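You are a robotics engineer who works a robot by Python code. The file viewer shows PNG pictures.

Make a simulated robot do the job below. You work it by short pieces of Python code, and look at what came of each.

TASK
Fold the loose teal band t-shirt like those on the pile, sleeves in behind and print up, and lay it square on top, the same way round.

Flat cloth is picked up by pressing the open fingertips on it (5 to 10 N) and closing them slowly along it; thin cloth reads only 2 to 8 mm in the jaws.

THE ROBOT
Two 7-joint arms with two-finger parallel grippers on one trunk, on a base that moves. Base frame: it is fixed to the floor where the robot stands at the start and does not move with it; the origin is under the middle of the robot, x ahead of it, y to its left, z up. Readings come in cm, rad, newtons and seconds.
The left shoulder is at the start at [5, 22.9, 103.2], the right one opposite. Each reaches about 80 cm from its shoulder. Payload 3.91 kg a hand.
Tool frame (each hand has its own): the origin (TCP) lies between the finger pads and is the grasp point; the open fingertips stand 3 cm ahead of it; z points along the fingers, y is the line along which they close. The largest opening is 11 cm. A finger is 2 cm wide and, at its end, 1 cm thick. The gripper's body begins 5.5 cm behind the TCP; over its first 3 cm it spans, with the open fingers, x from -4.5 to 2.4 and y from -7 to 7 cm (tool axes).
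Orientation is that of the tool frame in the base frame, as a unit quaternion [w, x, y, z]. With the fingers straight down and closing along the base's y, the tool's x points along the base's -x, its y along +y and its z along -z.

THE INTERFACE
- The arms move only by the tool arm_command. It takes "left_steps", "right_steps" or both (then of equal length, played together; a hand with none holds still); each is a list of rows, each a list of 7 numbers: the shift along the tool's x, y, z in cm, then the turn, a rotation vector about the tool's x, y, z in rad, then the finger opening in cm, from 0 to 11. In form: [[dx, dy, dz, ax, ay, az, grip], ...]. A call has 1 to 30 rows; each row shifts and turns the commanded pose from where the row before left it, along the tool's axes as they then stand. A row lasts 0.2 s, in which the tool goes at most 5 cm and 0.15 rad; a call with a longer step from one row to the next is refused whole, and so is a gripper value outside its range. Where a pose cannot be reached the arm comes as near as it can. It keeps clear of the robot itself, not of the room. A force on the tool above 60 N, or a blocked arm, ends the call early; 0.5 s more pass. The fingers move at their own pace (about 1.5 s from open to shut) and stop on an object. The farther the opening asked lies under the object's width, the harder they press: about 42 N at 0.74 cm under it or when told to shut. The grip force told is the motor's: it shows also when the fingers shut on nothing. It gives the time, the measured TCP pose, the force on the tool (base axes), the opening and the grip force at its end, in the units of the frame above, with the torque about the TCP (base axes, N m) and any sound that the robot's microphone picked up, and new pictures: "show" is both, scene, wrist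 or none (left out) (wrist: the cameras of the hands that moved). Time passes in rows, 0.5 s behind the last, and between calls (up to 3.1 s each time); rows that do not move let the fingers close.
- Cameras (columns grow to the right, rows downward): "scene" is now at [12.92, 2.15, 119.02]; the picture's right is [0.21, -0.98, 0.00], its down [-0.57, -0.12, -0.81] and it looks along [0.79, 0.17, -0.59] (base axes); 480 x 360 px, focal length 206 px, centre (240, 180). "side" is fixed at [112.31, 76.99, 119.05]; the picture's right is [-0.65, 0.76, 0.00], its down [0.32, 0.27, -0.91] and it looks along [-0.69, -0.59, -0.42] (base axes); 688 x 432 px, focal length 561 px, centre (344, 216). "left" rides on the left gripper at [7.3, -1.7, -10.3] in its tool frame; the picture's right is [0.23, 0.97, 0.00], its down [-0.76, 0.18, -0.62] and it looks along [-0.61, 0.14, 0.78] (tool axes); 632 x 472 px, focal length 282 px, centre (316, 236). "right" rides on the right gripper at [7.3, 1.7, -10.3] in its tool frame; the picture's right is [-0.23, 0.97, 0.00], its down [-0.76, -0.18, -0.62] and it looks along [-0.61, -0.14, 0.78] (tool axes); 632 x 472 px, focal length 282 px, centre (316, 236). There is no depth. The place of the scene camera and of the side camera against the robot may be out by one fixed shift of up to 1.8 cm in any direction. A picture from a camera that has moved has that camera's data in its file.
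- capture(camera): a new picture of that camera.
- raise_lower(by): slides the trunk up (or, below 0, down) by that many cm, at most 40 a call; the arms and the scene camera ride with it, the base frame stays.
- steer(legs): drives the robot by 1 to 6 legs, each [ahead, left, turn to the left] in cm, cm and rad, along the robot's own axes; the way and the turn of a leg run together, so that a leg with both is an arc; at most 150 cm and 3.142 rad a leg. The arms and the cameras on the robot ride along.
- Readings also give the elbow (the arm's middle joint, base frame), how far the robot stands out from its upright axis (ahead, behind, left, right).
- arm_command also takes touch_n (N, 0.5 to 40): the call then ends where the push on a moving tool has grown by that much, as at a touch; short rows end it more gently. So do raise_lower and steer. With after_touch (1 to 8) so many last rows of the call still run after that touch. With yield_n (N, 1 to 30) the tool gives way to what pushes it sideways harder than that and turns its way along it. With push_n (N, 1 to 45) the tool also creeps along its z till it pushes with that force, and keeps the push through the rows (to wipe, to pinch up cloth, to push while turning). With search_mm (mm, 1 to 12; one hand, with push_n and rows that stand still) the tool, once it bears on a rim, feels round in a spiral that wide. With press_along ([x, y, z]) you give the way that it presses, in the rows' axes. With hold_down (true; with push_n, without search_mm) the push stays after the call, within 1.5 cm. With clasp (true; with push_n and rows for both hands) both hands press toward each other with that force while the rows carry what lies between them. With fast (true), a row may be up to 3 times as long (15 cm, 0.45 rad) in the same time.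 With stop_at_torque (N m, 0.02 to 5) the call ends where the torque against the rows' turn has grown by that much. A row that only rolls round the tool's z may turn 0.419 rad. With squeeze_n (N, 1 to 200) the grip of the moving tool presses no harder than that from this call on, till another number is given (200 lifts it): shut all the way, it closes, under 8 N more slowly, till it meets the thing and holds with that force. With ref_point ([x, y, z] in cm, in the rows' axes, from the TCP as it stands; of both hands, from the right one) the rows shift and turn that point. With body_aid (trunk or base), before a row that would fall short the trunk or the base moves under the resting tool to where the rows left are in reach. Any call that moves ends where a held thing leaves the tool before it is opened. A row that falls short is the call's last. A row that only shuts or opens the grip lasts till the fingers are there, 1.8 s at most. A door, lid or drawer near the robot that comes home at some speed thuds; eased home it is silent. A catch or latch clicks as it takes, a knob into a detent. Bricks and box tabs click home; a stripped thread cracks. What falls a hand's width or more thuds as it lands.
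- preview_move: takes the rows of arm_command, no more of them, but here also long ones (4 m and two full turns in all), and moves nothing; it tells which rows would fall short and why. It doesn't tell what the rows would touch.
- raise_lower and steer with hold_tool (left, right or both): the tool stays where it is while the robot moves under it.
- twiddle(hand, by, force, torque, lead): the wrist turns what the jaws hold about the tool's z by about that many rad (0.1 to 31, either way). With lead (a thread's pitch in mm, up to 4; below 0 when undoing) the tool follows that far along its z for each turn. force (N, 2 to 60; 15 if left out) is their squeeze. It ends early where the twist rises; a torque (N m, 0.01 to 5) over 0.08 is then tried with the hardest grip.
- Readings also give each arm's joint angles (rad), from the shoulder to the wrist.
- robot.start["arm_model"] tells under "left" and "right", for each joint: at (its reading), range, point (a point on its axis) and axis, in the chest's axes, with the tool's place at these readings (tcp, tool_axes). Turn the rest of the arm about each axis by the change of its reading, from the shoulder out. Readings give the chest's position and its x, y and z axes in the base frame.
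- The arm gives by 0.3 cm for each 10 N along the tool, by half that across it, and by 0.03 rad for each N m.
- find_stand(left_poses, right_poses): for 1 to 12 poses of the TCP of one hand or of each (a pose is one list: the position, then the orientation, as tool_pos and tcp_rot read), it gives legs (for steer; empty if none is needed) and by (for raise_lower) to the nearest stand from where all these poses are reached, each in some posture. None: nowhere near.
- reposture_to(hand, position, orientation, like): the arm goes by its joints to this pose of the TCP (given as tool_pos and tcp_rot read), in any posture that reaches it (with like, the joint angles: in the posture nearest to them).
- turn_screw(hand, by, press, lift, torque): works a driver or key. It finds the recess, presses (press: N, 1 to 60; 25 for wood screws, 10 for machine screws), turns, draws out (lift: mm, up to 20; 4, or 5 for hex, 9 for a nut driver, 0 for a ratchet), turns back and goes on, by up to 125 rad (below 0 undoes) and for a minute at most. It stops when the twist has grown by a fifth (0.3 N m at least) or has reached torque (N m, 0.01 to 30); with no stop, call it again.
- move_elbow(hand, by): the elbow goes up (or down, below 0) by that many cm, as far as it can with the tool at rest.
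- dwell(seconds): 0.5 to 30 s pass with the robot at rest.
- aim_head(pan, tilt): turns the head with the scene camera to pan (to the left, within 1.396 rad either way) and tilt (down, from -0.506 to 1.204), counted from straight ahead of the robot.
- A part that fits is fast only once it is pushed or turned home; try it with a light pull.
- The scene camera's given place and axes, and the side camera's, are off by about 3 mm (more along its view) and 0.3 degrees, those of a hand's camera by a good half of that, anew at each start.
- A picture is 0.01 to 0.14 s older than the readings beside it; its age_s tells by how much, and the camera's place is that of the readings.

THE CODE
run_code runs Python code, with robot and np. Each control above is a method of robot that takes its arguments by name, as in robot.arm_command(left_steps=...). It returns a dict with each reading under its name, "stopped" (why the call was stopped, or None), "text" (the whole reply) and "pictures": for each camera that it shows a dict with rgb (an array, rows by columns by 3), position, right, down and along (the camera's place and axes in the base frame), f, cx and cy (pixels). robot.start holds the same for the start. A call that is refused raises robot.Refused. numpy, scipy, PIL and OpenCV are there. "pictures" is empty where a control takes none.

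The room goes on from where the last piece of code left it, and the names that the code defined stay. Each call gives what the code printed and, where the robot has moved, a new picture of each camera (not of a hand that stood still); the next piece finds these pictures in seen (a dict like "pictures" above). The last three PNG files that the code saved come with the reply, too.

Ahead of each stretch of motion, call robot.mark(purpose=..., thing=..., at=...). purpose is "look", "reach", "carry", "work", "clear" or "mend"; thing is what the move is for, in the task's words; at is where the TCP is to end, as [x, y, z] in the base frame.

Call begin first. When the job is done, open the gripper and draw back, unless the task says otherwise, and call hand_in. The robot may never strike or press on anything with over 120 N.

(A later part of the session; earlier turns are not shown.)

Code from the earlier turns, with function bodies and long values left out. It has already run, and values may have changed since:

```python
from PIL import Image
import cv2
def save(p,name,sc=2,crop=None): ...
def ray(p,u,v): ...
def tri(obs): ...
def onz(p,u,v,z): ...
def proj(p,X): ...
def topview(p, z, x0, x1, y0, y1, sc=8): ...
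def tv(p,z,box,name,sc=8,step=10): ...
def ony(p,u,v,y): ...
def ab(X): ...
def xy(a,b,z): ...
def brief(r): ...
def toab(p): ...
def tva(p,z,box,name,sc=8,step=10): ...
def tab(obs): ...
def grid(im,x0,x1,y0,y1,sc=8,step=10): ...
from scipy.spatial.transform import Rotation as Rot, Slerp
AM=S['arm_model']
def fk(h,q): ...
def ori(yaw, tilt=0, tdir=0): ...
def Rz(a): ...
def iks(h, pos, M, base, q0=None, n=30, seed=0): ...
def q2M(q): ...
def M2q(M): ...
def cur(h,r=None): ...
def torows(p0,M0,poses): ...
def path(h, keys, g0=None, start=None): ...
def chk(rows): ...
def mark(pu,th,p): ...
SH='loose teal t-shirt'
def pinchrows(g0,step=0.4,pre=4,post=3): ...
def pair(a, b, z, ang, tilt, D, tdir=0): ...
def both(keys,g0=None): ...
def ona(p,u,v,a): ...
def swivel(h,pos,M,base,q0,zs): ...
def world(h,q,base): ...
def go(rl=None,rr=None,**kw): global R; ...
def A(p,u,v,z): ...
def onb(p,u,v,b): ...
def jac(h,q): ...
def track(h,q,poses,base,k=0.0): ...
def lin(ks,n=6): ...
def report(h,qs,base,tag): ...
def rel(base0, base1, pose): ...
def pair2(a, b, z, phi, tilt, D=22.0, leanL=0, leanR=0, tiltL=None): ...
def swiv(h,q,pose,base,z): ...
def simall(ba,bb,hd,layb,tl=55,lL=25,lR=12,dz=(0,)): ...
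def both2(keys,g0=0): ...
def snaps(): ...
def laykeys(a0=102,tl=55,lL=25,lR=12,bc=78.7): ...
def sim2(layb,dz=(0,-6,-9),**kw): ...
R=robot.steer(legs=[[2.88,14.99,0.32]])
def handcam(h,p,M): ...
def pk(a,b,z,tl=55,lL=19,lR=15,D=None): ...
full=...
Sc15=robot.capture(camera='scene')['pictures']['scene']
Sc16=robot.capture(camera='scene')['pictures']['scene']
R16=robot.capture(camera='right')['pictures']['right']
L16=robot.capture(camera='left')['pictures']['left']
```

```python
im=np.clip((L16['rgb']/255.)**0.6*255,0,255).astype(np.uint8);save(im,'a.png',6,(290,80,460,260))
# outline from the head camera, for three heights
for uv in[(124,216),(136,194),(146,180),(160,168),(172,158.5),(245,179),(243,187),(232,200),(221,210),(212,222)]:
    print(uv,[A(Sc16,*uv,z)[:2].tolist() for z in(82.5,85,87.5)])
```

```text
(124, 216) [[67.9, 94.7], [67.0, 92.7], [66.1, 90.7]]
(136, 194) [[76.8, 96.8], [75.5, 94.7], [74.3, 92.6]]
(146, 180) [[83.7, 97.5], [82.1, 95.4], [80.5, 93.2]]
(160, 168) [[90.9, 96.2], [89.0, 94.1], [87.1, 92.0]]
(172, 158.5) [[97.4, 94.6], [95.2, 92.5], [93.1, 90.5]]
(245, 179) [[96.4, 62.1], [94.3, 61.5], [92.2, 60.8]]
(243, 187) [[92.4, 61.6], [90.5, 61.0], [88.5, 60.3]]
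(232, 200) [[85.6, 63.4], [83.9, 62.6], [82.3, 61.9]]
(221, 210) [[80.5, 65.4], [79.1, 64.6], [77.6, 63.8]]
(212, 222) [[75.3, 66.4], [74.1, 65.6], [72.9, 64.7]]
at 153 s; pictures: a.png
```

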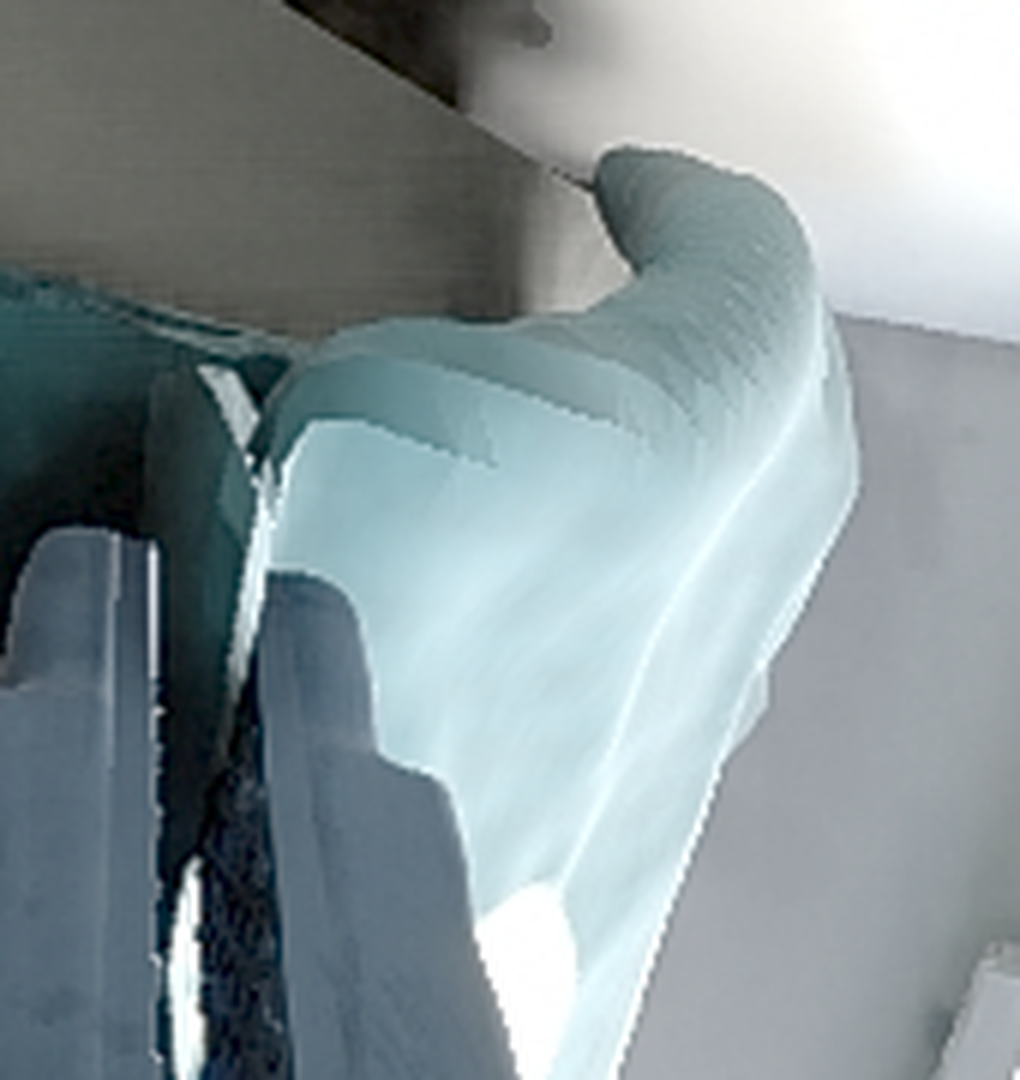

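```python
def trackl(h,q,poses,base,m=0.12):
    # like track, but slides along the elbow circle to stay off the joint limits
    Rb=Rz(base[2]);o=np.array([base[0],base[1],base[3]]);q=np.array(q,float);rg=np.array(AM[h]['range']);out=[]
    for P_,M_ in poses:
        pt=Rb.T@(np.array(P_)-o);Mt=Rb.T@M_
        for it in range(5):
            p,M,J=jac(h,q);e=np.r_[pt-p,Rot.from_matrix(Mt@M.T).as_rotvec()];q=q+np.clip(np.linalg.pinv(J)@e,-.4,.4)
            v=np.maximum(rg[:,0]+m-q,0)-np.maximum(q-rg[:,1]+m,0)
            if it<3 and np.abs(v).max()>0:
                n=np.linalg.svd(J)[2][-1];a=v!=0;q=q+n*np.clip((n[a]@v[a])/(n[a]@n[a]+1e-2),-.15,.15)
        p,M,_=fk(h,q)
        if np.linalg.norm(p-pt)>0.3: return None
        out.append(q.copy())
    return np.array(out)
def flipkeys(t1): return [pair2(*x,-90,t,21.7,20,12) for x,t in[((60,77.9,117),65),((70,77.9,104),50),((82,77.9,93),30),((94,77.9,85.5),t1)]]
for bs in[(36,48,0.0,112),(38,50,0.0,118),(38,46,0.1,112),(35,52,-0.1,115),(40,48,0.15,115)]:
    K=flipkeys(10);print(bs)
    for i,(h,q0) in enumerate((('left',[0.9,0.3,-0.6,1.2,0.6,-1.7,-1.0]),('right',[1.1,0.0,-1.4,1.0,1.0,-1.5,-0.8]))):
        s=iks(h,*K[-1][i],bs,q0=np.array(q0))[0]
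        if s[2]>0.3: print('  ',h,'end unreachable',s[2]);continue
        qs=trackl(h,s[0],lin([k[i] for k in K[::-1]],5),bs)
        if qs is None: print('  ',h,'fails');continue
        report(h,qs,bs,'reverse; last pose elb %s'%s[1])
```

```text
(36, 48, 0.0, 112)
   reverse; last pose elb [62. 89. 98.] left margin -0.22 (j4) |q6|min 0.77 maxstep 0.52 elbow b max 102 zmin 98 end q [ 1.62  2.45 -0.72  2.7   1.57 -1.09 -0.89] elb [ 18.  92. 112.]
   right end unreachable 2.26
(38, 50, 0.0, 118)
   reverse; last pose elb [ 62.  91. 102.] left margin -0.40 (j4) |q6|min 0.64 maxstep 0.43 elbow b max 104 zmin 101 end q [ 1.48  2.86 -0.94  2.9   1.43 -0.65 -0.89] elb [ 14.  83. 122.]
   right end unreachable 0.87
(38, 46, 0.1, 112)
   reverse; last pose elb [62. 88. 98.] left margin -0.17 (j4) |q6|min 0.65 maxstep 0.39 elbow b max 100 zmin 97 end q [ 1.51  2.45 -0.75  2.67  1.56 -0.93 -0.94] elb [ 16.  88. 115.]
   reverse; last pose elb [ 71.  40. 107.] right margin 0.01 (j2) |q6|min 1.18 maxstep 0.28 elbow b max 39 zmin 108 end q [ 2.85 -0.38 -1.51  1.78  1.63 -1.45  0.64] elb [ 52.  38. 139.]
(35, 52, -0.1, 115)
   reverse; last pose elb [ 63.  92. 100.] left margin -0.37 (j4) |q6|min 0.92 maxstep 0.38 elbow b max 105 zmin 99 end q [ 1.83  2.45 -0.74  2.86  1.57 -1.3  -0.79] elb [ 22.  97. 111.]
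   right end unreachable 3.24
(40, 48, 0.15, 115)
   reverse; last pose elb [ 62.  89. 100.] left margin -0.29 (j4) |q6|min 0.68 maxstep 0.53 elbow b max 102 zmin 99 end q [ 1.58  2.45 -0.84  2.79  1.49 -0.91 -0.88] elb [ 16.  89. 116.]
   reverse; last pose elb [ 75.  37. 104.] right margin 0.00 (j2) |q6|min 1.39 maxstep 0.36 elbow b max 43 zmin 103 end q [ 2.85 -0.39 -1.49  1.9   1.65 -1.5   0.79] elb [ 54.  41. 142.]
at 153 s; pictures: none, as the robot has not moved
```

```python
b_now=(35.5,42.6,0.33,127.6)
LP=([94.6,67.7,86.3],ori(180));LM=([91,73,98],ori(190,15,15));LH=([80,84,108.5],ori(212,38,35))
RW=([86,76,86],ori(-90,22,90));RW2=([83,68,88],ori(-90,22,90));RH=([90,68,86],ori(180,0,0))
for wb in[(41,52,0.2,127.6),(41,52,0.2,120),(40,54,0.28,120),(41,50,0.3,120)]:
    print(wb)
    pre=rel(b_now,wb,(np.array(LP[0])+[0,0,5],LP[1]));print('  pre here',np.round(pre[0],1))
    K=[cur('left')[:2],(cur('left')[0]+[-4,-2,3.5],cur('left')[1]),([64,80,97],ori(110,45,15)),pre]
    qs=trackl('left',R['left_joint angles'],lin(K,7),b_now)
    if qs is None: print('  left reach fails');continue
    report('left',qs,b_now,'reach')
    qs=trackl('left',qs[-1],lin([(np.array(LP[0])+[0,0,5],LP[1]),LP,LM,LH],5),wb)
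    if qs is None: print('  left swing fails')
    else: report('left',qs,wb,'swing')
    for P_ in(RW,RW2): print('   R',iks('right',*P_,wb,q0=np.array([1.1,0.0,-1.4,1.0,1.0,-1.5,-0.8]))[0])
```

```text
(41, 52, 0.2, 127.6)
  pre here [86.6 65.1 91.3]
   reach left margin 0.13 (j2) |q6|min 0.52 maxstep 0.34 elbow b max 84 zmin 98 end q [ 0.78 -0.27 -0.19  0.91 -0.06 -1.72  0.12] elb [ 57.  65. 108.]
   swing left margin 0.12 (j6) |q6|min 1.56 maxstep 0.23 elbow b max 73 zmin 100 end q [ 0.31 -0.26 -0.02  2.27 -0.53 -1.89  0.03] elb [ 54.  70. 100.]
   R (array([ 0.9 , -0.18, -1.22,  0.82,  0.95, -1.08, -0.48]), array([ 72.,  43., 109.]), np.float64(0.0))
   R (array([ 0.81,  0.15, -1.24,  1.38,  0.91, -1.21, -0.29]), array([ 73.,  32., 107.]), np.float64(0.0))
(41, 52, 0.2, 120)
  pre here [86.6 65.1 98.9]
   reach left margin 0.08 (j6) |q6|min 0.52 maxstep 0.35 elbow b max 84 zmin 99 end q [ 0.96 -0.02 -0.68  1.06  0.55 -1.86  0.42] elb [ 58.  73. 111.]
   swing left margin 0.12 (j6) |q6|min 1.73 maxstep 0.17 elbow b max 102 zmin 101 end q [ 1.29  0.92 -1.12  2.27  0.89 -1.89  1.47] elb [ 56. 102. 115.]
   R (array([ 0.99, -0.12, -1.2 ,  1.05,  0.98, -1.25, -0.35]), array([ 75.,  41., 104.]), np.float64(0.0))
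   R (array([ 0.92,  0.18, -1.2 ,  1.53,  0.99, -1.36, -0.2 ]), array([ 76.,  32., 102.]), np.float64(0.0))
(40, 54, 0.28, 120)
  pre here [89.3 59.  98.9]
   reach left margin 0.09 (j6) |q6|min 0.52 maxstep 0.40 elbow b max 84 zmin 99 end q [ 1.   -0.29 -0.48  0.8   0.26 -1.79  0.27] elb [ 60.  65. 113.]
   swing left margin 0.12 (j6) |q6|min 1.65 maxstep 0.23 elbow b max 102 zmin 101 end q [ 1.35  0.73 -1.2   2.17  0.86 -1.89  1.47] elb [ 56. 102. 115.]
   R (array([ 0.96,  0.06, -1.17,  1.21,  0.99, -1.27, -0.3 ]), array([ 76.,  41., 103.]), np.float64(0.0))
   R (array([ 0.89,  0.34, -1.16,  1.64,  1.01, -1.36, -0.17]), array([ 76.,  32., 102.]), np.float64(0.0))
(41, 50, 0.3, 120)
  pre here [88.5 61.9 98.9]
   reach left margin 0.09 (j6) |q6|min 0.52 maxstep 0.36 elbow b max 84 zmin 99 end q [ 0.99 -0.17 -0.6   0.89  0.42 -1.82  0.28] elb [ 60.  69. 112.]
   swing left margin 0.12 (j6) |q6|min 1.69 maxstep 0.20 elbow b max 100 zmin 101 end q [ 1.2   0.79 -1.02  2.18  0.8  -1.89  1.31] elb [ 54. 100. 113.]
   R (array([ 0.98, -0.04, -1.18,  1.1 ,  0.97, -1.25, -0.28]), array([ 77.,  40., 103.]), np.float64(0.0))
   R (array([ 0.91,  0.24, -1.17,  1.57,  0.97, -1.36, -0.13]), array([ 78.,  32., 102.]), np.float64(0.0))
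at 153 s; pictures: none, as the robot has not moved
```

```python
mark('clear',SH+': let go of the half fold',[57.5,87,89])
ks=[(1,pk(63.2,77.9,86.4),0),(2,pk(63.1,77.9,86.6),2.4),(3,pk(63.1,77.9,86.8),2.4),(4,pk(63.1,77.9,86.8),2.4),(9,pk(57.8,76.4,89.0),2.4)]
go(*both2(ks))
Sc17=robot.capture(camera='scene')['pictures']['scene'];R17=robot.capture(camera='right')['pictures']['right'];L17=robot.capture(camera='left')['pictures']['left']
tva(Sc17,84.5,(55,110,55,100),'a.png',16,5)
```

```text
[(9, np.float64(2.01), np.float64(0.012)), (9, np.float64(2.01), np.float64(0.007))] right hand would fall short: row 9 (row 9: the arm would meet the robot's body; short by 1.5 cm and 0.0 rad; no clear posture reaches the last pose from here; it does with the base -7.1 cm ahead and 7.1 to the left; it does with the tool turned by [-0.175, 0.14, -0.122] rad about the base axes; with body_aid the robot looks for a place from which the rows are in reach)
Traceback (most recent call last):
  File "code66", line 4, in <module>
    go(*both2(ks))
    ~~^^^^^^^^^^^^
  File "code27", line 11, in go
    if not pv.startswith('every row'): raise RuntimeError('not in reach')
                                       ^^^^^^^^^^^^^^^^^^^^^^^^^^^^^^^^^^
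RuntimeError: not in reach
at 153 s; pictures: scene, side
```

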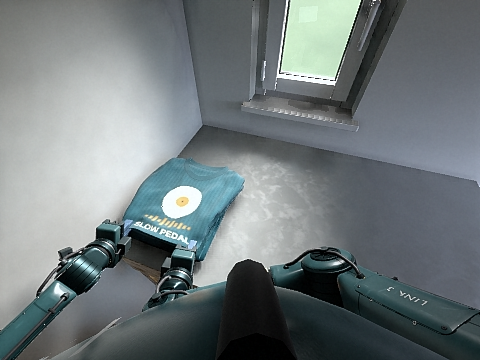

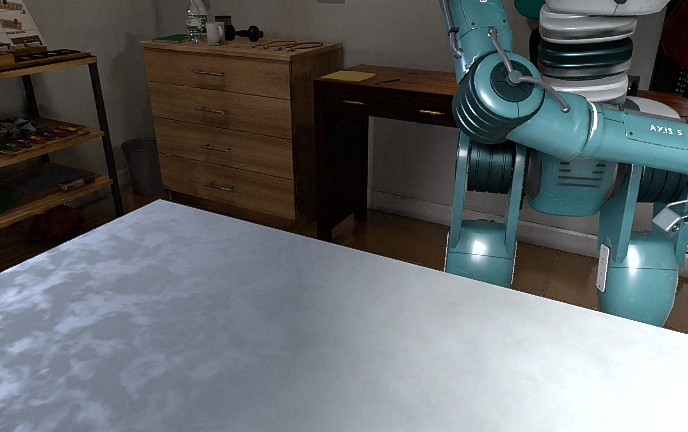

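```python
ks=[(1,pk(63.2,77.9,86.4),0),(2,pk(63.1,77.9,86.6),2.4),(3,pk(63.1,77.9,86.8),2.4),(4,pk(63.1,77.9,86.8),2.4),(9,pk(59.3,77.0,89.3,43),2.4)]
go(*both2(ks))
Sc17=robot.capture(camera='scene')['pictures']['scene'];R17=robot.capture(camera='right')['pictures']['right'];L17=robot.capture(camera='left')['pictures']['left']
tva(Sc17,84.5,(55,110,55,100),'a.png',16,5)
```

```text
[(9, np.float64(1.57), np.float64(0.042)), (9, np.float64(1.57), np.float64(0.042))] every row is in reach
stopped None t 155.0
left ab [59.3  87.82 89.13] F [0.1, -0.4, -0.8] open 2.45 gf 0.0 elbow [ 18.   85.8 108.3] q [-0.456, 0.857, -0.159, 2.131, 0.028, -0.843, -0.97]
right ab [59.26 66.12 89.38] F [0.8, 0.5, -0.1] open 2.4 gf 0.0 elbow [ 62.   35.2 103.1] q [0.641, -0.159, -1.737, 1.59, -0.127, -1.738, 0.379]
base ab [35.5 42.6] 0.54 chest z 127.61 out [41.0, 30.0, 54.0, 30.0]
at 155 s; pictures: scene, right, left, side, a.png
```

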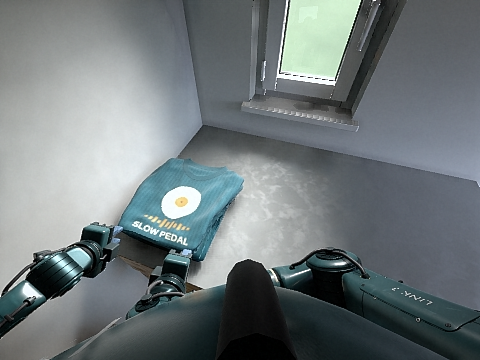

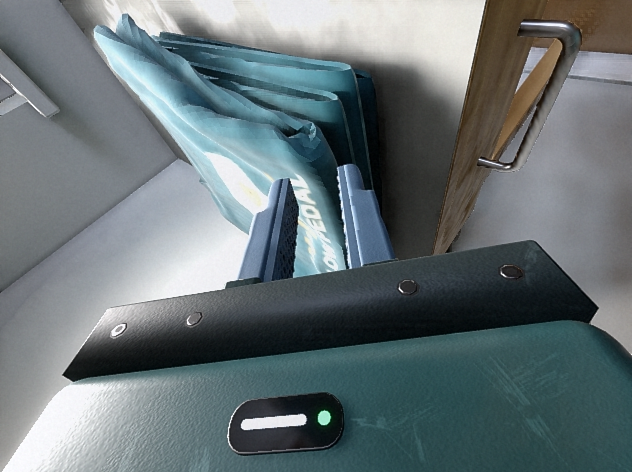

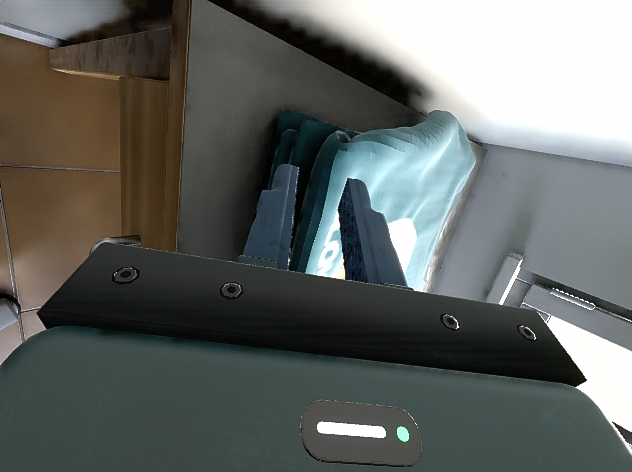

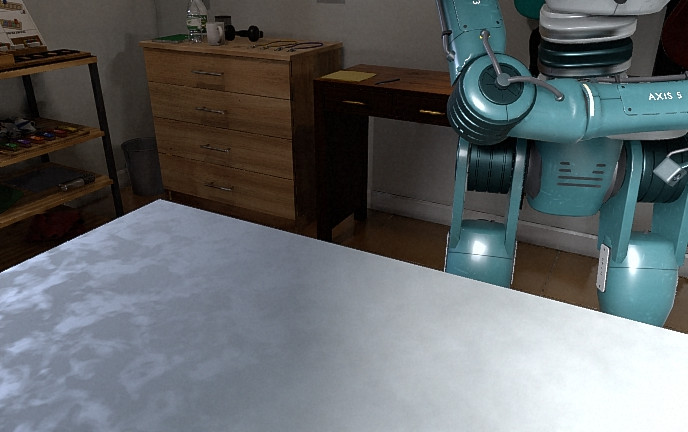

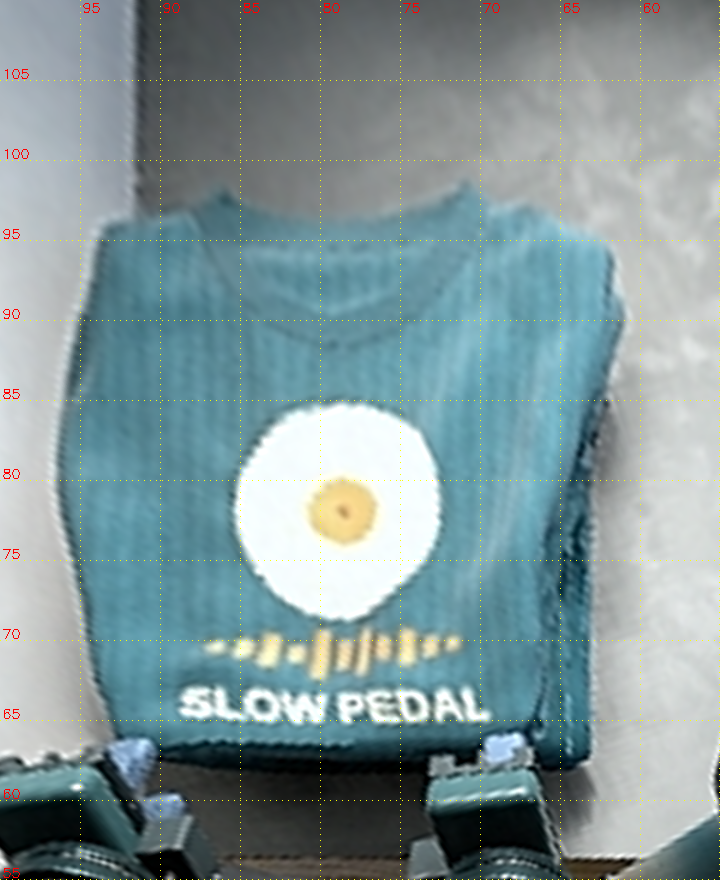

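```python
wb=(41,52,0.2,127.6)
preL=rel(b_now,wb,([94.6,67.7,94],ori(180)));waitR=rel(b_now,wb,([82,48,97],ori(-90,22,90)))
KL=[cur('left')[:2],([65,81,96],ori(108,42,10)),preL]
report('left',trackl('left',R['left_joint angles'],lin(KL,10),b_now),b_now,'reach')
rl=path('left',[(7,*KL[1],3.5),(20,*preL,4.5)],2.4)
rr=path('right',[(7,[63,57,95],ori(-90,36,20),3.5),(20,*waitR,5)],2.4)
mark('mend',SH+': tuck the shoulders in',[94.6,67.7,94])
go(rl,rr)
print('left elbow at new stand',np.round(world('left',np.array(R['left_joint angles']),wb)[2][3],1))
```

```text
reach left margin 0.14 (j6) |q6|min 0.85 maxstep 0.22 elbow b max 86 zmin 99 end q [ 0.8  -0.25 -0.24  0.98  0.   -1.8   0.15] elb [ 57.  66. 108.]
[(20, np.float64(2.61), np.float64(0.118)), (20, np.float64(1.78), np.float64(0.05))] every row is in reach
stopped None t 159.5
left ab [86.64 65.16 93.99] F [0.4, 0.2, -0.4] open 4.55 gf 0.0 elbow [ 57.   66.1 108.6] q [0.824, -0.251, -0.258, 0.932, 0.026, -1.791, 0.164]
right ab [76.76 44.   97.02] F [0.3, -0.1, 0.1] open 4.9 gf 0.0 elbow [ 69.3   8.2 111.2] q [0.728, 0.799, -0.997, 2.021, 1.166, -1.36, -0.36]
base ab [35.5 42.6] 0.54 chest z 127.53 out [61.0, 30.0, 30.0, 51.0]
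left elbow at new stand [ 65.8  72.  108.7]
at 159 s; pictures: scene, right, left, side
```

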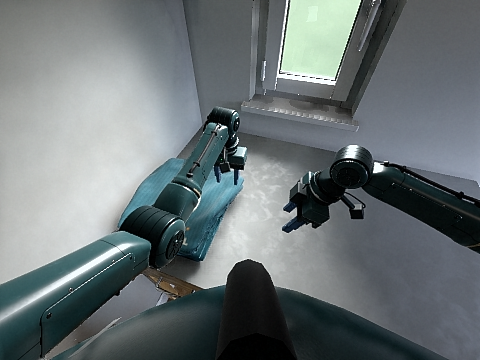

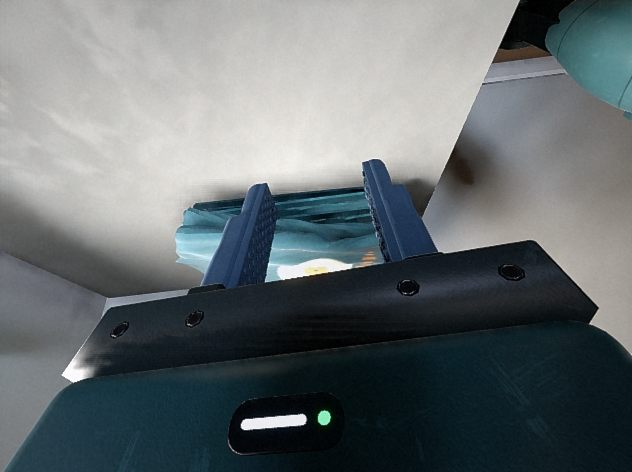

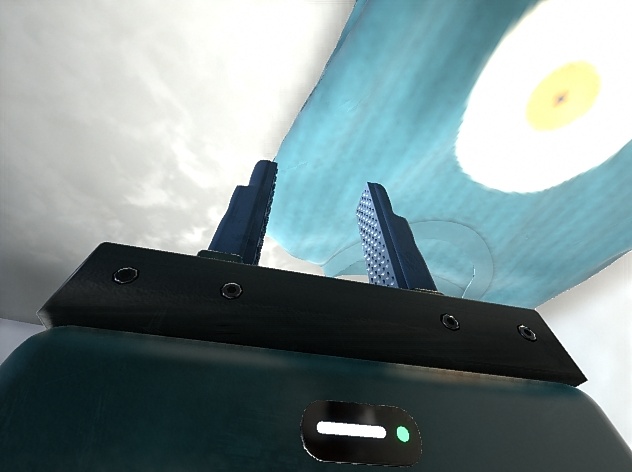

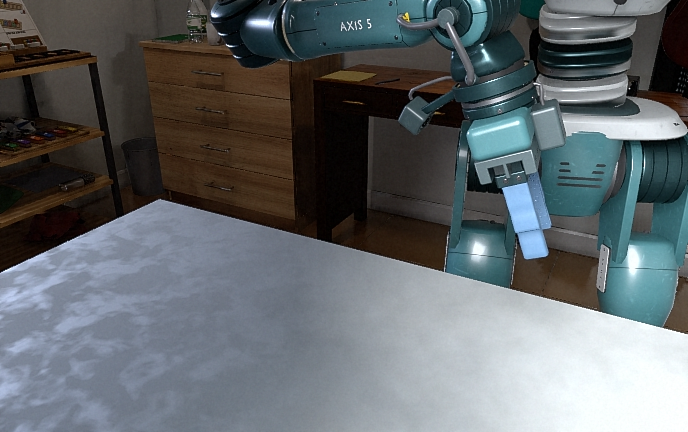

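```python
L18=seen['left'];R18=seen['right']
R=robot.steer(legs=[[7.77,7.63,-0.13]]);brief(R)
L19=robot.capture(camera='left')['pictures']['left'];R19=robot.capture(camera='right')['pictures']['right']
print('print',tab([(L18,560.5,98.5),(Sc17,181,202),(R18,317,270)]))
tva(L19,84,(78,108,55,100),'a.png',24,5)
save(R19,'b.png',3,(120,120,460,300))
```

```text
stopped stopped in leg 1: the robot was blocked (the scanner: something stands in the base's way); the commanded pose is now the measured one t 162.5
left ab [88.88 66.08 93.99] F [0.4, -0.1, -0.1] open 4.55 gf 0.0 elbow [ 59.3  68.1 108.6] q [0.82, -0.251, -0.26, 0.935, 0.026, -1.789, 0.161]
right ab [78.19 45.28 97.01] F [0.3, -0.1, -0.4] open 4.9 gf 0.1 elbow [ 69.5   9.8 111.2] q [0.728, 0.799, -0.997, 2.025, 1.164, -1.361, -0.358]
base ab [36.7 46.1] 0.507 chest z 127.54 out [61.0, 30.0, 30.0, 51.0]
print (array([78.16, 78.89, 84.4 ]), array([0.09, 0.17, 0.21]))
at 163 s; pictures: scene, right, left, side, a.png, b.png
```

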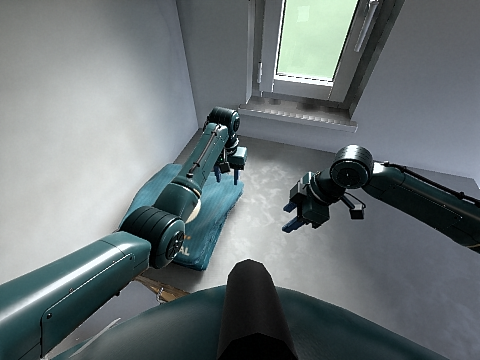

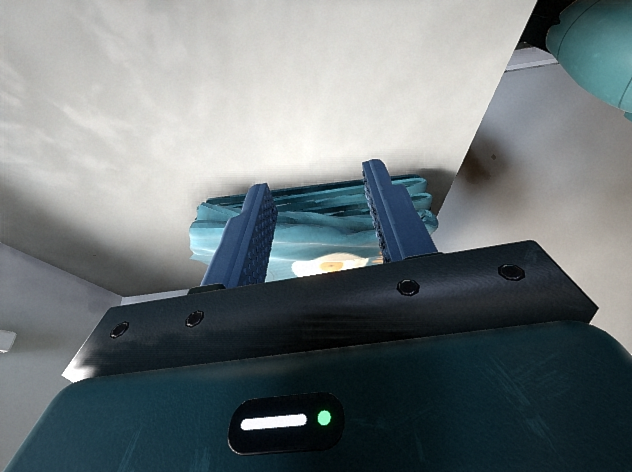

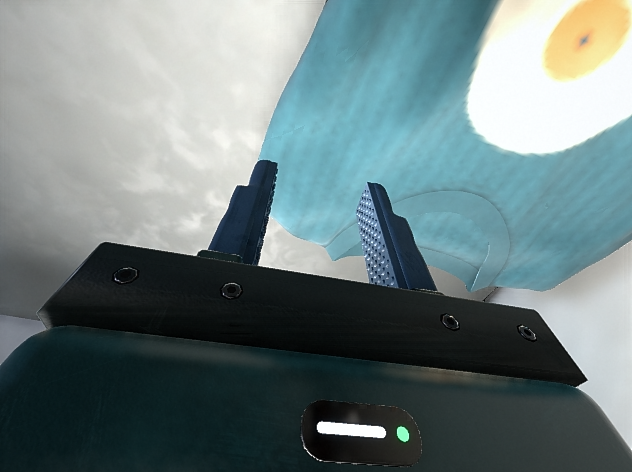

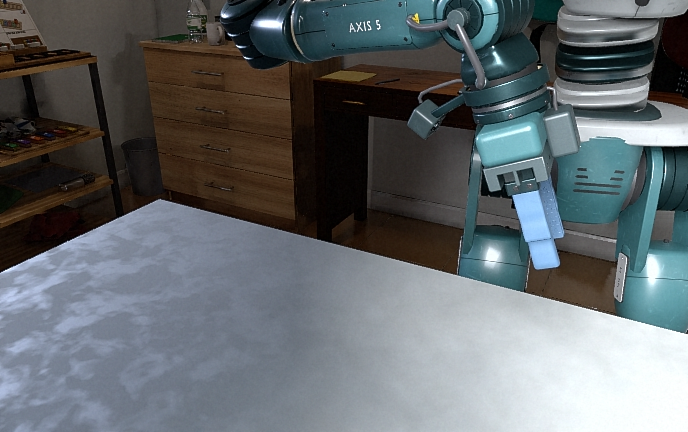

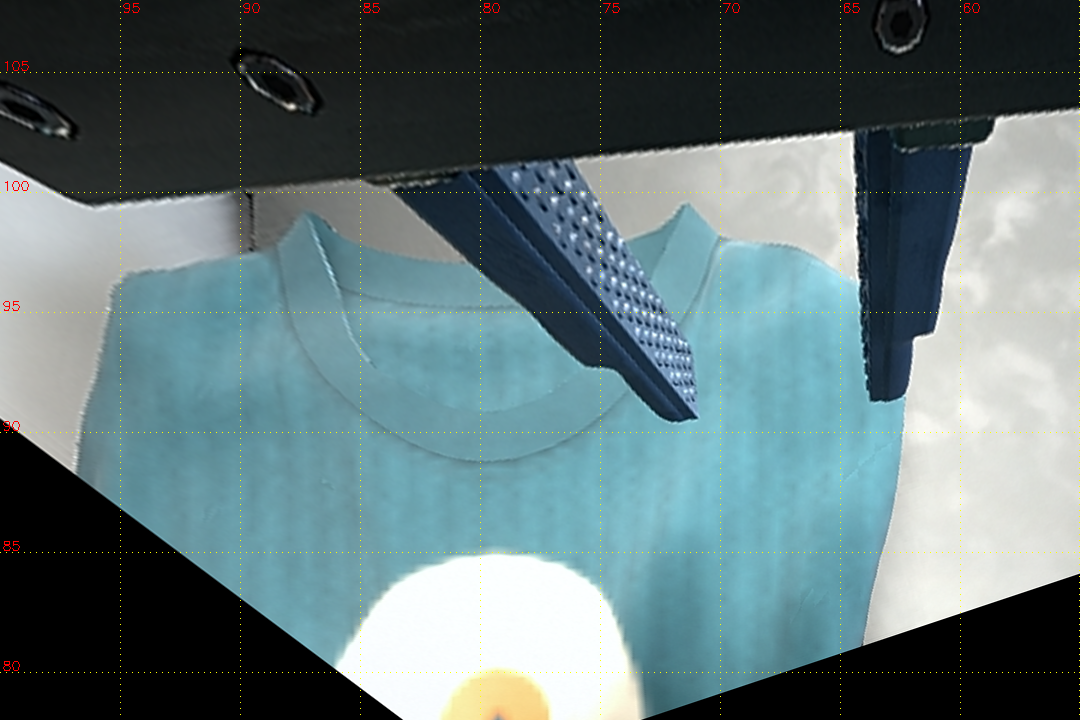

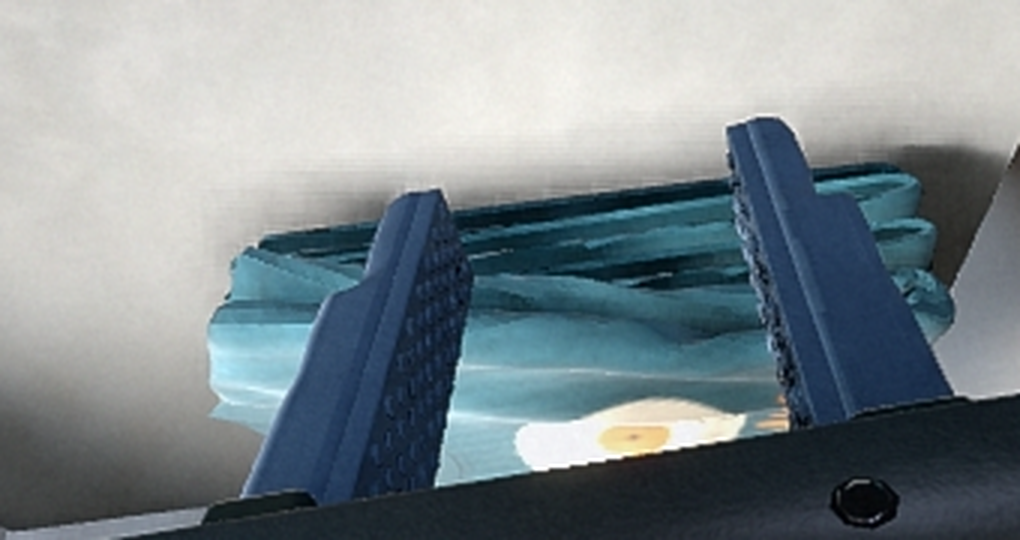

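```python
print([l for l in R['text'].split('\n') if 'sound' in l or 'block' in l or 'bump' in l])
print('right shoulder corner',tab([(R18,176,232),(R17,95,32),(R19,190,227)]))
print('hem right corner',tab([(R18,184,211),(R17,124,15),(R19,198,205)]))
print('left shoulder corner',tab([(L19,552,289),(Sc17,171,158.5)]),'left neck',tab([(L19,470,292),(Sc17,193,160)]))
for uv in[(632,246),(600,263),(570,280),(552,289)]: print([A(L19,*uv,z)[:2].tolist() for z in(82,84,86)])
for uv in[(632,247),(590,272),(550,298)]: print('L18',[A(L18,*uv,z)[:2].tolist() for z in(82,84,86)])
print('L17 tip',[onb(L17,438,111,b) for b in(95,95.5,96,96.5,97)],'L16 tip',[onb(L16,393,105,b) for b in(95,95.5,96,96.5,97)],tab([(L17,436,111),(L16,393,105)]))
save(L17,'a.png',5,(260,80,500,260))
```

```text
["stopped in leg 1: the robot was blocked (the scanner: something stands in the base's way); the commanded pose is now the measured one"]
right shoulder corner (array([95.34, 62.89, 83.54]), array([0.28, 0.48, 0.2 ]))
hem right corner (array([94.69, 62.78, 80.18]), array([0.45, 0.72, 0.27]))
left shoulder corner (array([94.58, 92.41, 85.77]), array([0.11, 0.11])) left neck (array([95.68, 82.89, 87.38]), array([0.46, 0.46]))
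[[89.4, 100.9], [88.8, 97.6], [88.1, 94.3]]
[[92.3, 100.0], [91.4, 96.7], [90.4, 93.5]]
[[95.4, 99.1], [94.2, 96.0], [93.0, 92.8]]
[[97.3, 98.4], [95.9, 95.3], [94.6, 92.2]]
L18 [[85.9, 100.1], [85.3, 96.8], [84.8, 93.4]]
L18 [[90.1, 99.4], [89.2, 96.1], [88.2, 92.8]]
L18 [[95.1, 98.9], [93.7, 95.6], [92.3, 92.4]]
L17 tip [array([71.7, 95. , 87.7]), array([74.6, 95.5, 86.5]), array([77.5, 96. , 85.3]), array([80.4, 96.5, 84. ]), array([83.3, 97. , 82.8])] L16 tip [array([70.8, 95. , 85.9]), array([74.1, 95.5, 84.8]), array([77.3, 96. , 83.8]), array([80.6, 96.5, 82.7]), array([83.8, 97. , 81.7])] (array([90.29, 98.08, 79.6 ]), array([0.09, 0.09]))
at 163 s; pictures: a.png
```

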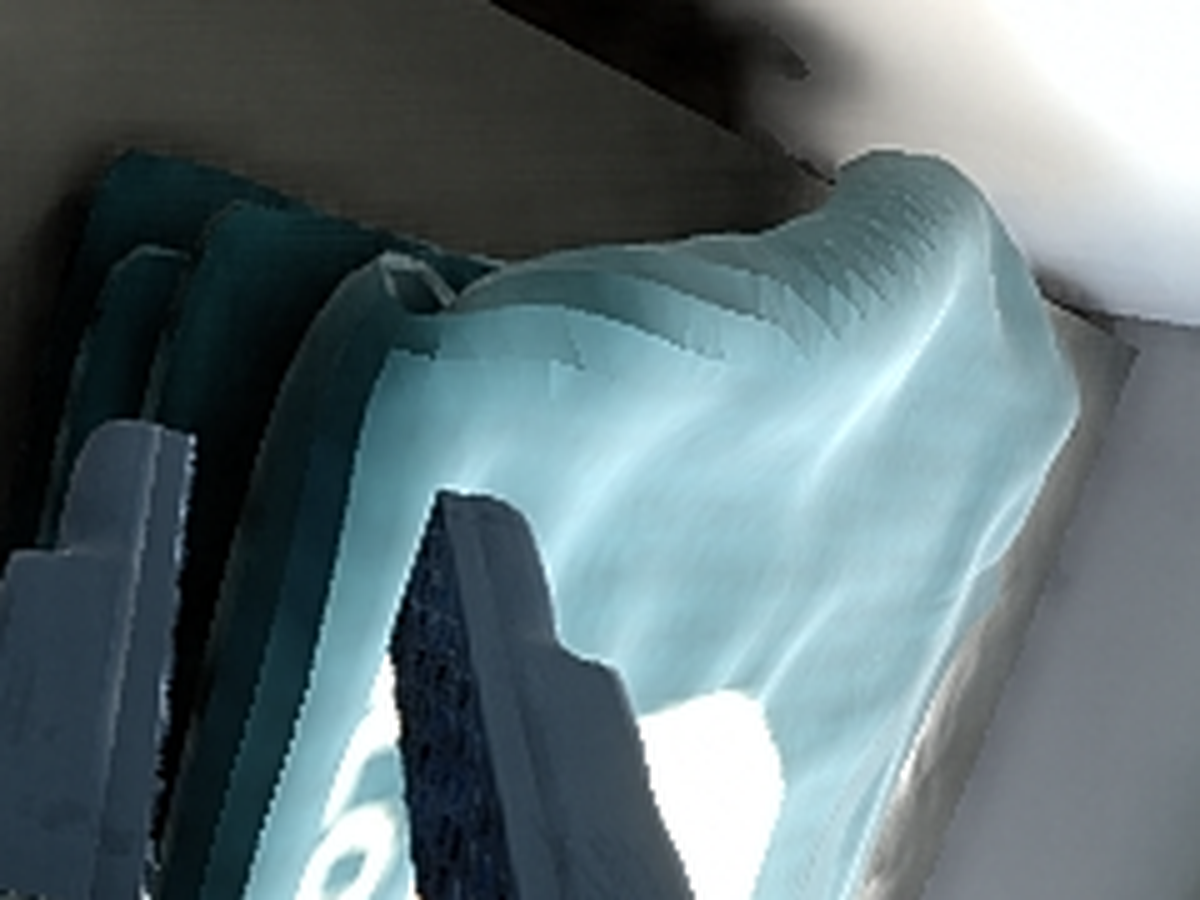

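```python
b_now=(36.7,46.1,0.297,127.5)
tg=([88.5,87,94],ori(172,28,8))
report('left',trackl('left',R['left_joint angles'],lin([cur('left')[:2],tg,([91,87,86],tg[1])],8),b_now),b_now,'reach')
go(path('left',[(10,*tg,4.5)],4.5),None)
L20=robot.capture(camera='left')['pictures']['left']
tva(L20,85,(68,103,60,102),'a.png',24,5)
```

```text
reach left margin 0.20 (j2) |q6|min 1.11 maxstep 0.08 elbow b max 79 zmin 103 end q [ 0.64  0.11 -0.15  0.96  0.23 -1.11 -0.39] elb [ 53.  78. 104.]
[(10, np.float64(2.09), np.float64(0.054))] every row is in reach
stopped None t 164.9
left ab [88.48 87.05 94.  ] F [0.4, 0.0, -0.4] open 4.55 gf 0.0 elbow [ 51.3  79.3 103.2] q [0.593, 0.164, -0.129, 1.316, 0.25, -1.4, -0.346]
right ab [78.18 45.29 97.01] F [0.4, -0.1, -0.2] open 4.9 gf 0.1 elbow [ 69.5   9.8 111.2] q [0.728, 0.799, -0.997, 2.025, 1.164, -1.361, -0.358]
base ab [36.7 46.1] 0.507 chest z 127.54 out [65.0, 30.0, 33.0, 51.0]
at 165 s; pictures: scene, left, side, a.png
```

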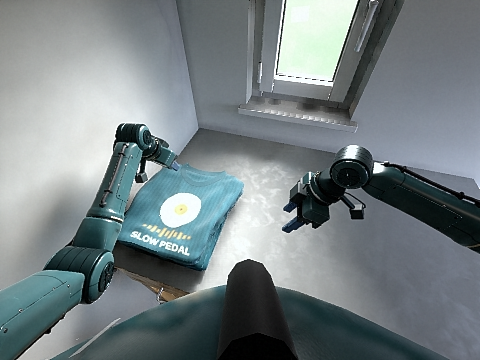

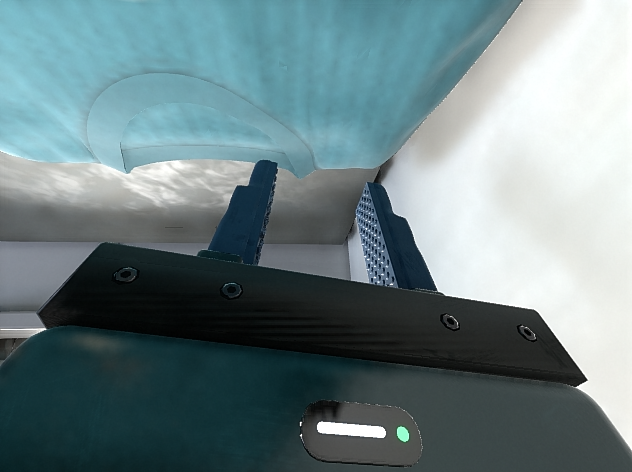

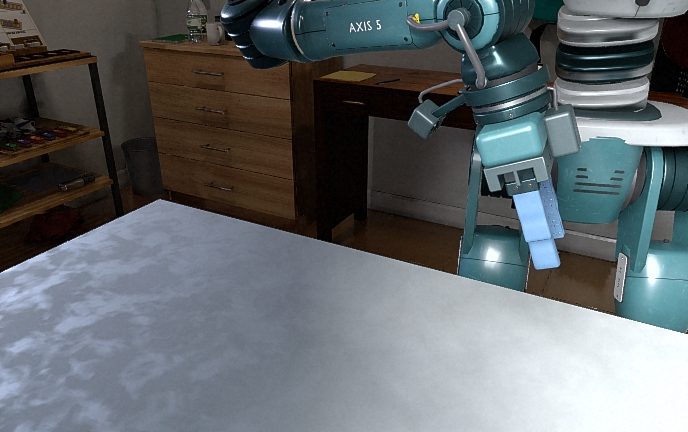

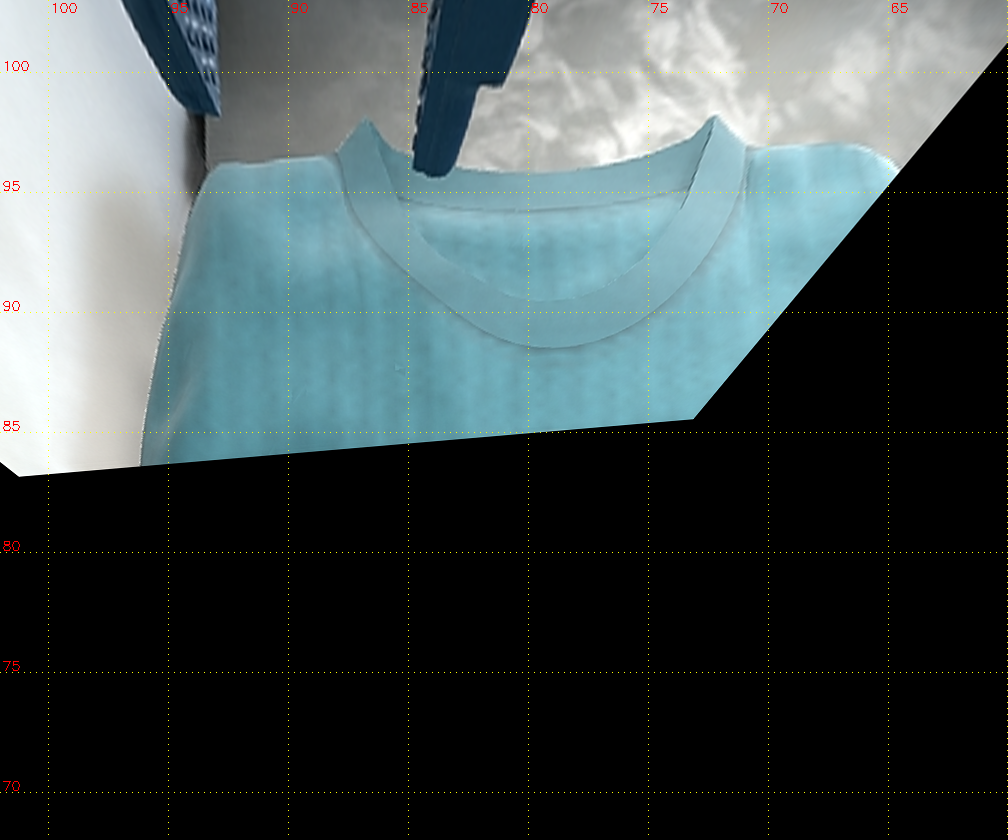

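```python
Sc20=seen['scene']
sil={'L20':(L20,[(521,0),(495,38),(470,69),(440,102),(410,137),(390,158),(378,167)]),
'L19':(L19,[(632,246),(600,263),(570,280),(552,289)]),
'L18':(L18,[(632,247),(590,272),(550,298)]),
'Sc17':(Sc17,[(119,224),(125,211),(136,193),(146,180),(160,167),(171,158.5)]),
'L17':(L17,[(360,132),(385,129),(410,126),(425,121),(430,112),(438,110),(450,113),(458,121),(468,137),(476,158),(465,183)]),
'L16':(L16,[(345,135),(365,133),(385,131),(396,124),(389,110),(394,104),(410,108),(422,117),(428,135),(433,158),(420,190)])}
im=np.full((4*300,900,3),255,np.uint8)
cols=[(255,0,0),(0,160,0),(0,0,255),(0,0,0),(255,120,0),(180,0,180)]
for j,a in enumerate((76,83,89,94)):
    f=lambda b,z:(int((100-b)*50),int(j*300+(90-z)*25))
    for b in range(84,101): cv2.line(im,f(b,90),f(b,78.5),(225,225,225));cv2.putText(im,str(b),f(b,78.3),0,.4,(0,0,0))
    for z in range(79,91): cv2.line(im,f(100,z),f(84,z),(225,225,225));cv2.putText(im,str(z),f(83.8,z),0,.4,(0,0,0))
    cv2.putText(im,'a=%d'%a,f(100,89),0,.7,(0,0,0))
    for (k,(p,uvs)),c in zip(sil.items(),cols):
        uv=np.array(uvs,float);t=np.linspace(0,len(uv)-1,200);pts=[ona(p,np.interp(s,range(len(uv)),uv[:,0]),np.interp(s,range(len(uv)),uv[:,1]),a) for s in t]
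        for X in pts:
            if 78.5<X[2]<90 and 84<X[1]<100: cv2.circle(im,f(X[1],X[2]),2,c,-1)
Image.fromarray(im).save('a.png')
print('left corner',tab([(L20,378,167),(L19,552,289)]),'neck L',tab([(L20,298,178),(L19,470,292)]),'neck R',tab([(L20,128,173),(L19,332,261)]))
```

```text
left corner (array([94.84, 92.76, 85.73]), array([0.09, 0.09])) neck L (array([98.69, 86.59, 84.48]), array([0.04, 0.04])) neck R (array([99.66, 71.31, 83.88]), array([0., 0.]))
at 165 s; pictures: a.png
```

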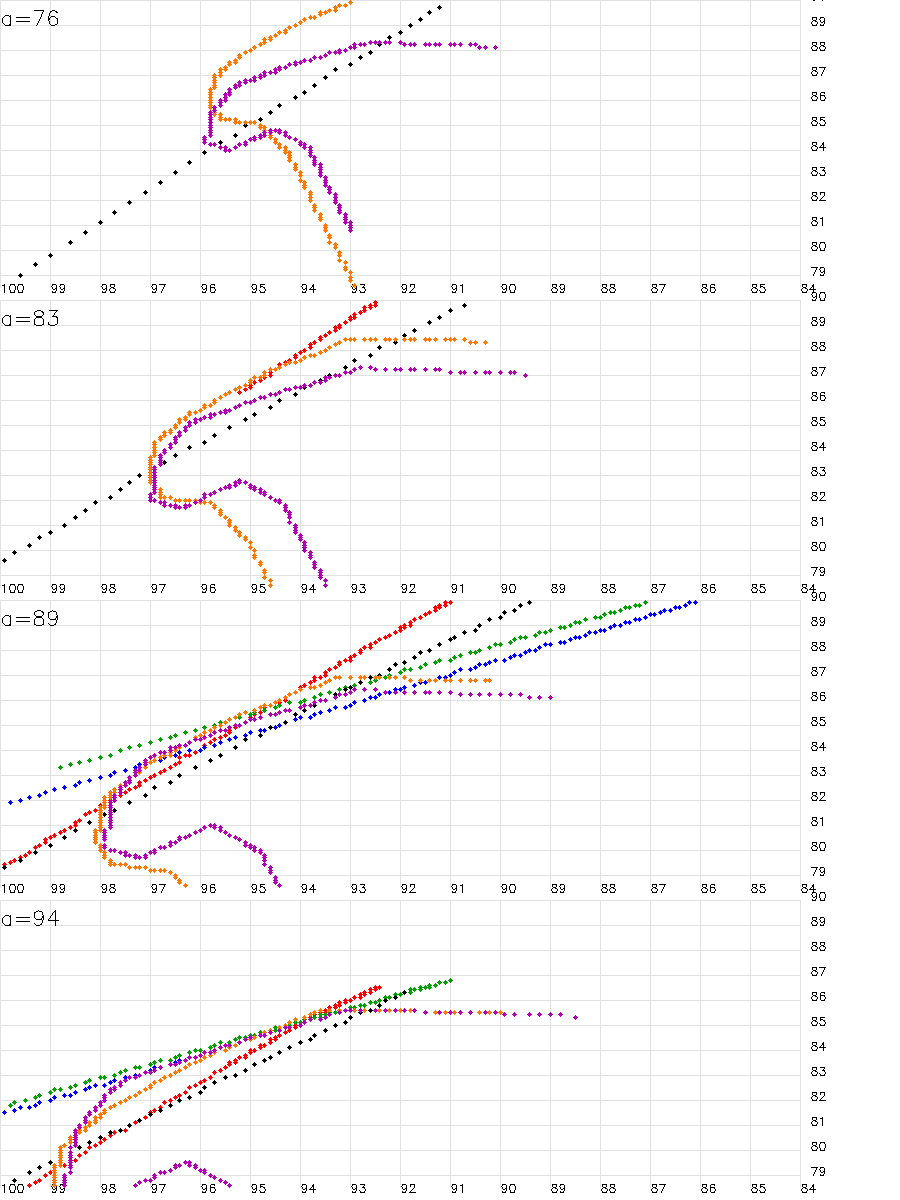

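```python
def tipPose(a,b,z,tilt,lean,yaw=270):
    M=Rot.from_rotvec(np.radians(lean)*np.array([1,0,0])).as_matrix()@ori(yaw,tilt,0)
    return np.array([a,b,z])-3*M[:,2],M
K=[cur('left')[:2],tipPose(77,90,93,18,14,230),tipPose(69,94.8,88.5,14,22),tipPose(69,94.8,81.8,14,22),tipPose(85,94.8,81.8,12,22),tipPose(85,89,84.6,12,22),tipPose(85,88,92,12,22)]
print(np.round(K[3][1],2),np.round(K[3][0],1))
qs=trackl('left',R['left_joint angles'],lin(K,6),b_now);report('left',qs,b_now,'stroke')
for i in range(5,36,6): print(np.round(qs[i],2),np.round(world('left',qs[i],b_now)[2][3],1))
# outermost points of the hand's body toward the wall
box=np.array([[x,y,z] for x in(-4.5,2.4) for y in(-7.5,7.5) for z in(-5.5,-12)]+[[11,-1.7,-11.8]])
for p,M in K[1:]:
    B=(M@box.T).T+p;print('body b max %.1f z min %.1f'%(B[:,1].max(),B[:,2].min()))
```

```text
[[-0.   -0.97  0.24]
 [-0.93  0.09  0.36]
 [-0.37 -0.22 -0.9 ]] [68.3 93.7 84.5]
   stroke left margin 0.19 (j2) |q6|min 1.24 maxstep 0.16 elbow b max 79 zmin 97 end q [ 0.57 -0.21  0.16  1.39 -0.53 -1.58  1.07] elb [ 54.  69. 103.]
[ 0.34  0.04  0.1   1.79 -0.08 -1.75  0.4 ] [45.9 74.5 99. ]
[ 0.15 -0.07  0.32  1.9  -0.27 -1.58  0.83] [41.5 69.8 97.2]
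[ 0.09 -0.08  0.33  1.73 -0.26 -1.37  0.88] [39.9 69.1 96.9]
[ 0.6  -0.06  0.24  1.02 -0.44 -1.24  1.1 ] [ 53.4  73.6 103. ]
[ 0.53 -0.18  0.18  1.21 -0.51 -1.37  1.13] [ 52.7  69.6 102.1]
[ 0.57 -0.21  0.16  1.39 -0.53 -1.58  1.07] [ 53.9  68.8 103.1]
body b max 96.3 z min 99.4
body b max 96.6 z min 93.6
body b max 96.6 z min 86.9
body b max 96.4 z min 87.2
body b max 90.6 z min 90.0
body b max 89.6 z min 97.4
at 165 s; pictures: none, as the robot has not moved
```

```python
def tipPose(a,b,z,tilt,lean):
    t,l=np.radians([tilt,lean]);zz=np.array([np.sin(t)*np.cos(l),np.sin(l),-np.cos(t)*np.cos(l)]);yy=np.array([-np.cos(t),0,-np.sin(t)])
    M=np.stack([np.cross(yy,zz),yy,zz],1);return np.array([a,b,z])-3*zz,M
Mmid=Slerp([0,1],Rot.from_matrix([cur('left')[1],tipPose(0,0,0,14,26)[1]]))(0.7).as_matrix()
K=[cur('left')[:2],(np.array([75,88,94.5]),Mmid),tipPose(69,94.7,88.5,14,26),tipPose(69,94.8,82,14,26),tipPose(86,94.8,82,12,26)]
for p,M in lin(K,3):
    B=(M@box.T).T+p;print('%.1f/%.1f'%(B[:,1].max(),B[:,2].min()),end='  ')
print()
mark('mend',SH+': push the left edge in',K[3][0])
go(path('left',[(9,*K[1],1.2),(14,*K[2],0)],4.5),None)
save(robot.capture(camera='scene')['pictures']['scene'],'a.png',5,(70,130,270,290))
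```

```text
94.5/97.3  94.4/97.4  93.1/96.9  93.9/95.6  94.5/94.3  95.0/93.1  95.1/90.9  95.1/88.7  95.1/86.6  95.1/86.7  95.1/86.8  95.1/86.9  
[(14, np.float64(2.15), np.float64(0.133))] every row is in reach
stopped None t 168.3
left ab [68.32 93.36 91.05] F [0.3, -0.1, 0.0] open 0.0 gf 32.4 elbow [40.7 69.4 97.1] q [0.126, -0.063, 0.265, 1.892, -0.342, -1.541, 0.984]
right ab [78.18 45.27 97.01] F [0.4, -0.1, 0.0] open 4.9 gf 0.2 elbow [ 69.5   9.8 111.2] q [0.728, 0.799, -0.998, 2.023, 1.162, -1.36, -0.358]
base ab [36.7 46.1] 0.507 chest z 127.58 out [48.0, 30.0, 39.0, 51.0]
at 168 s; pictures: scene, left, side, a.png
```

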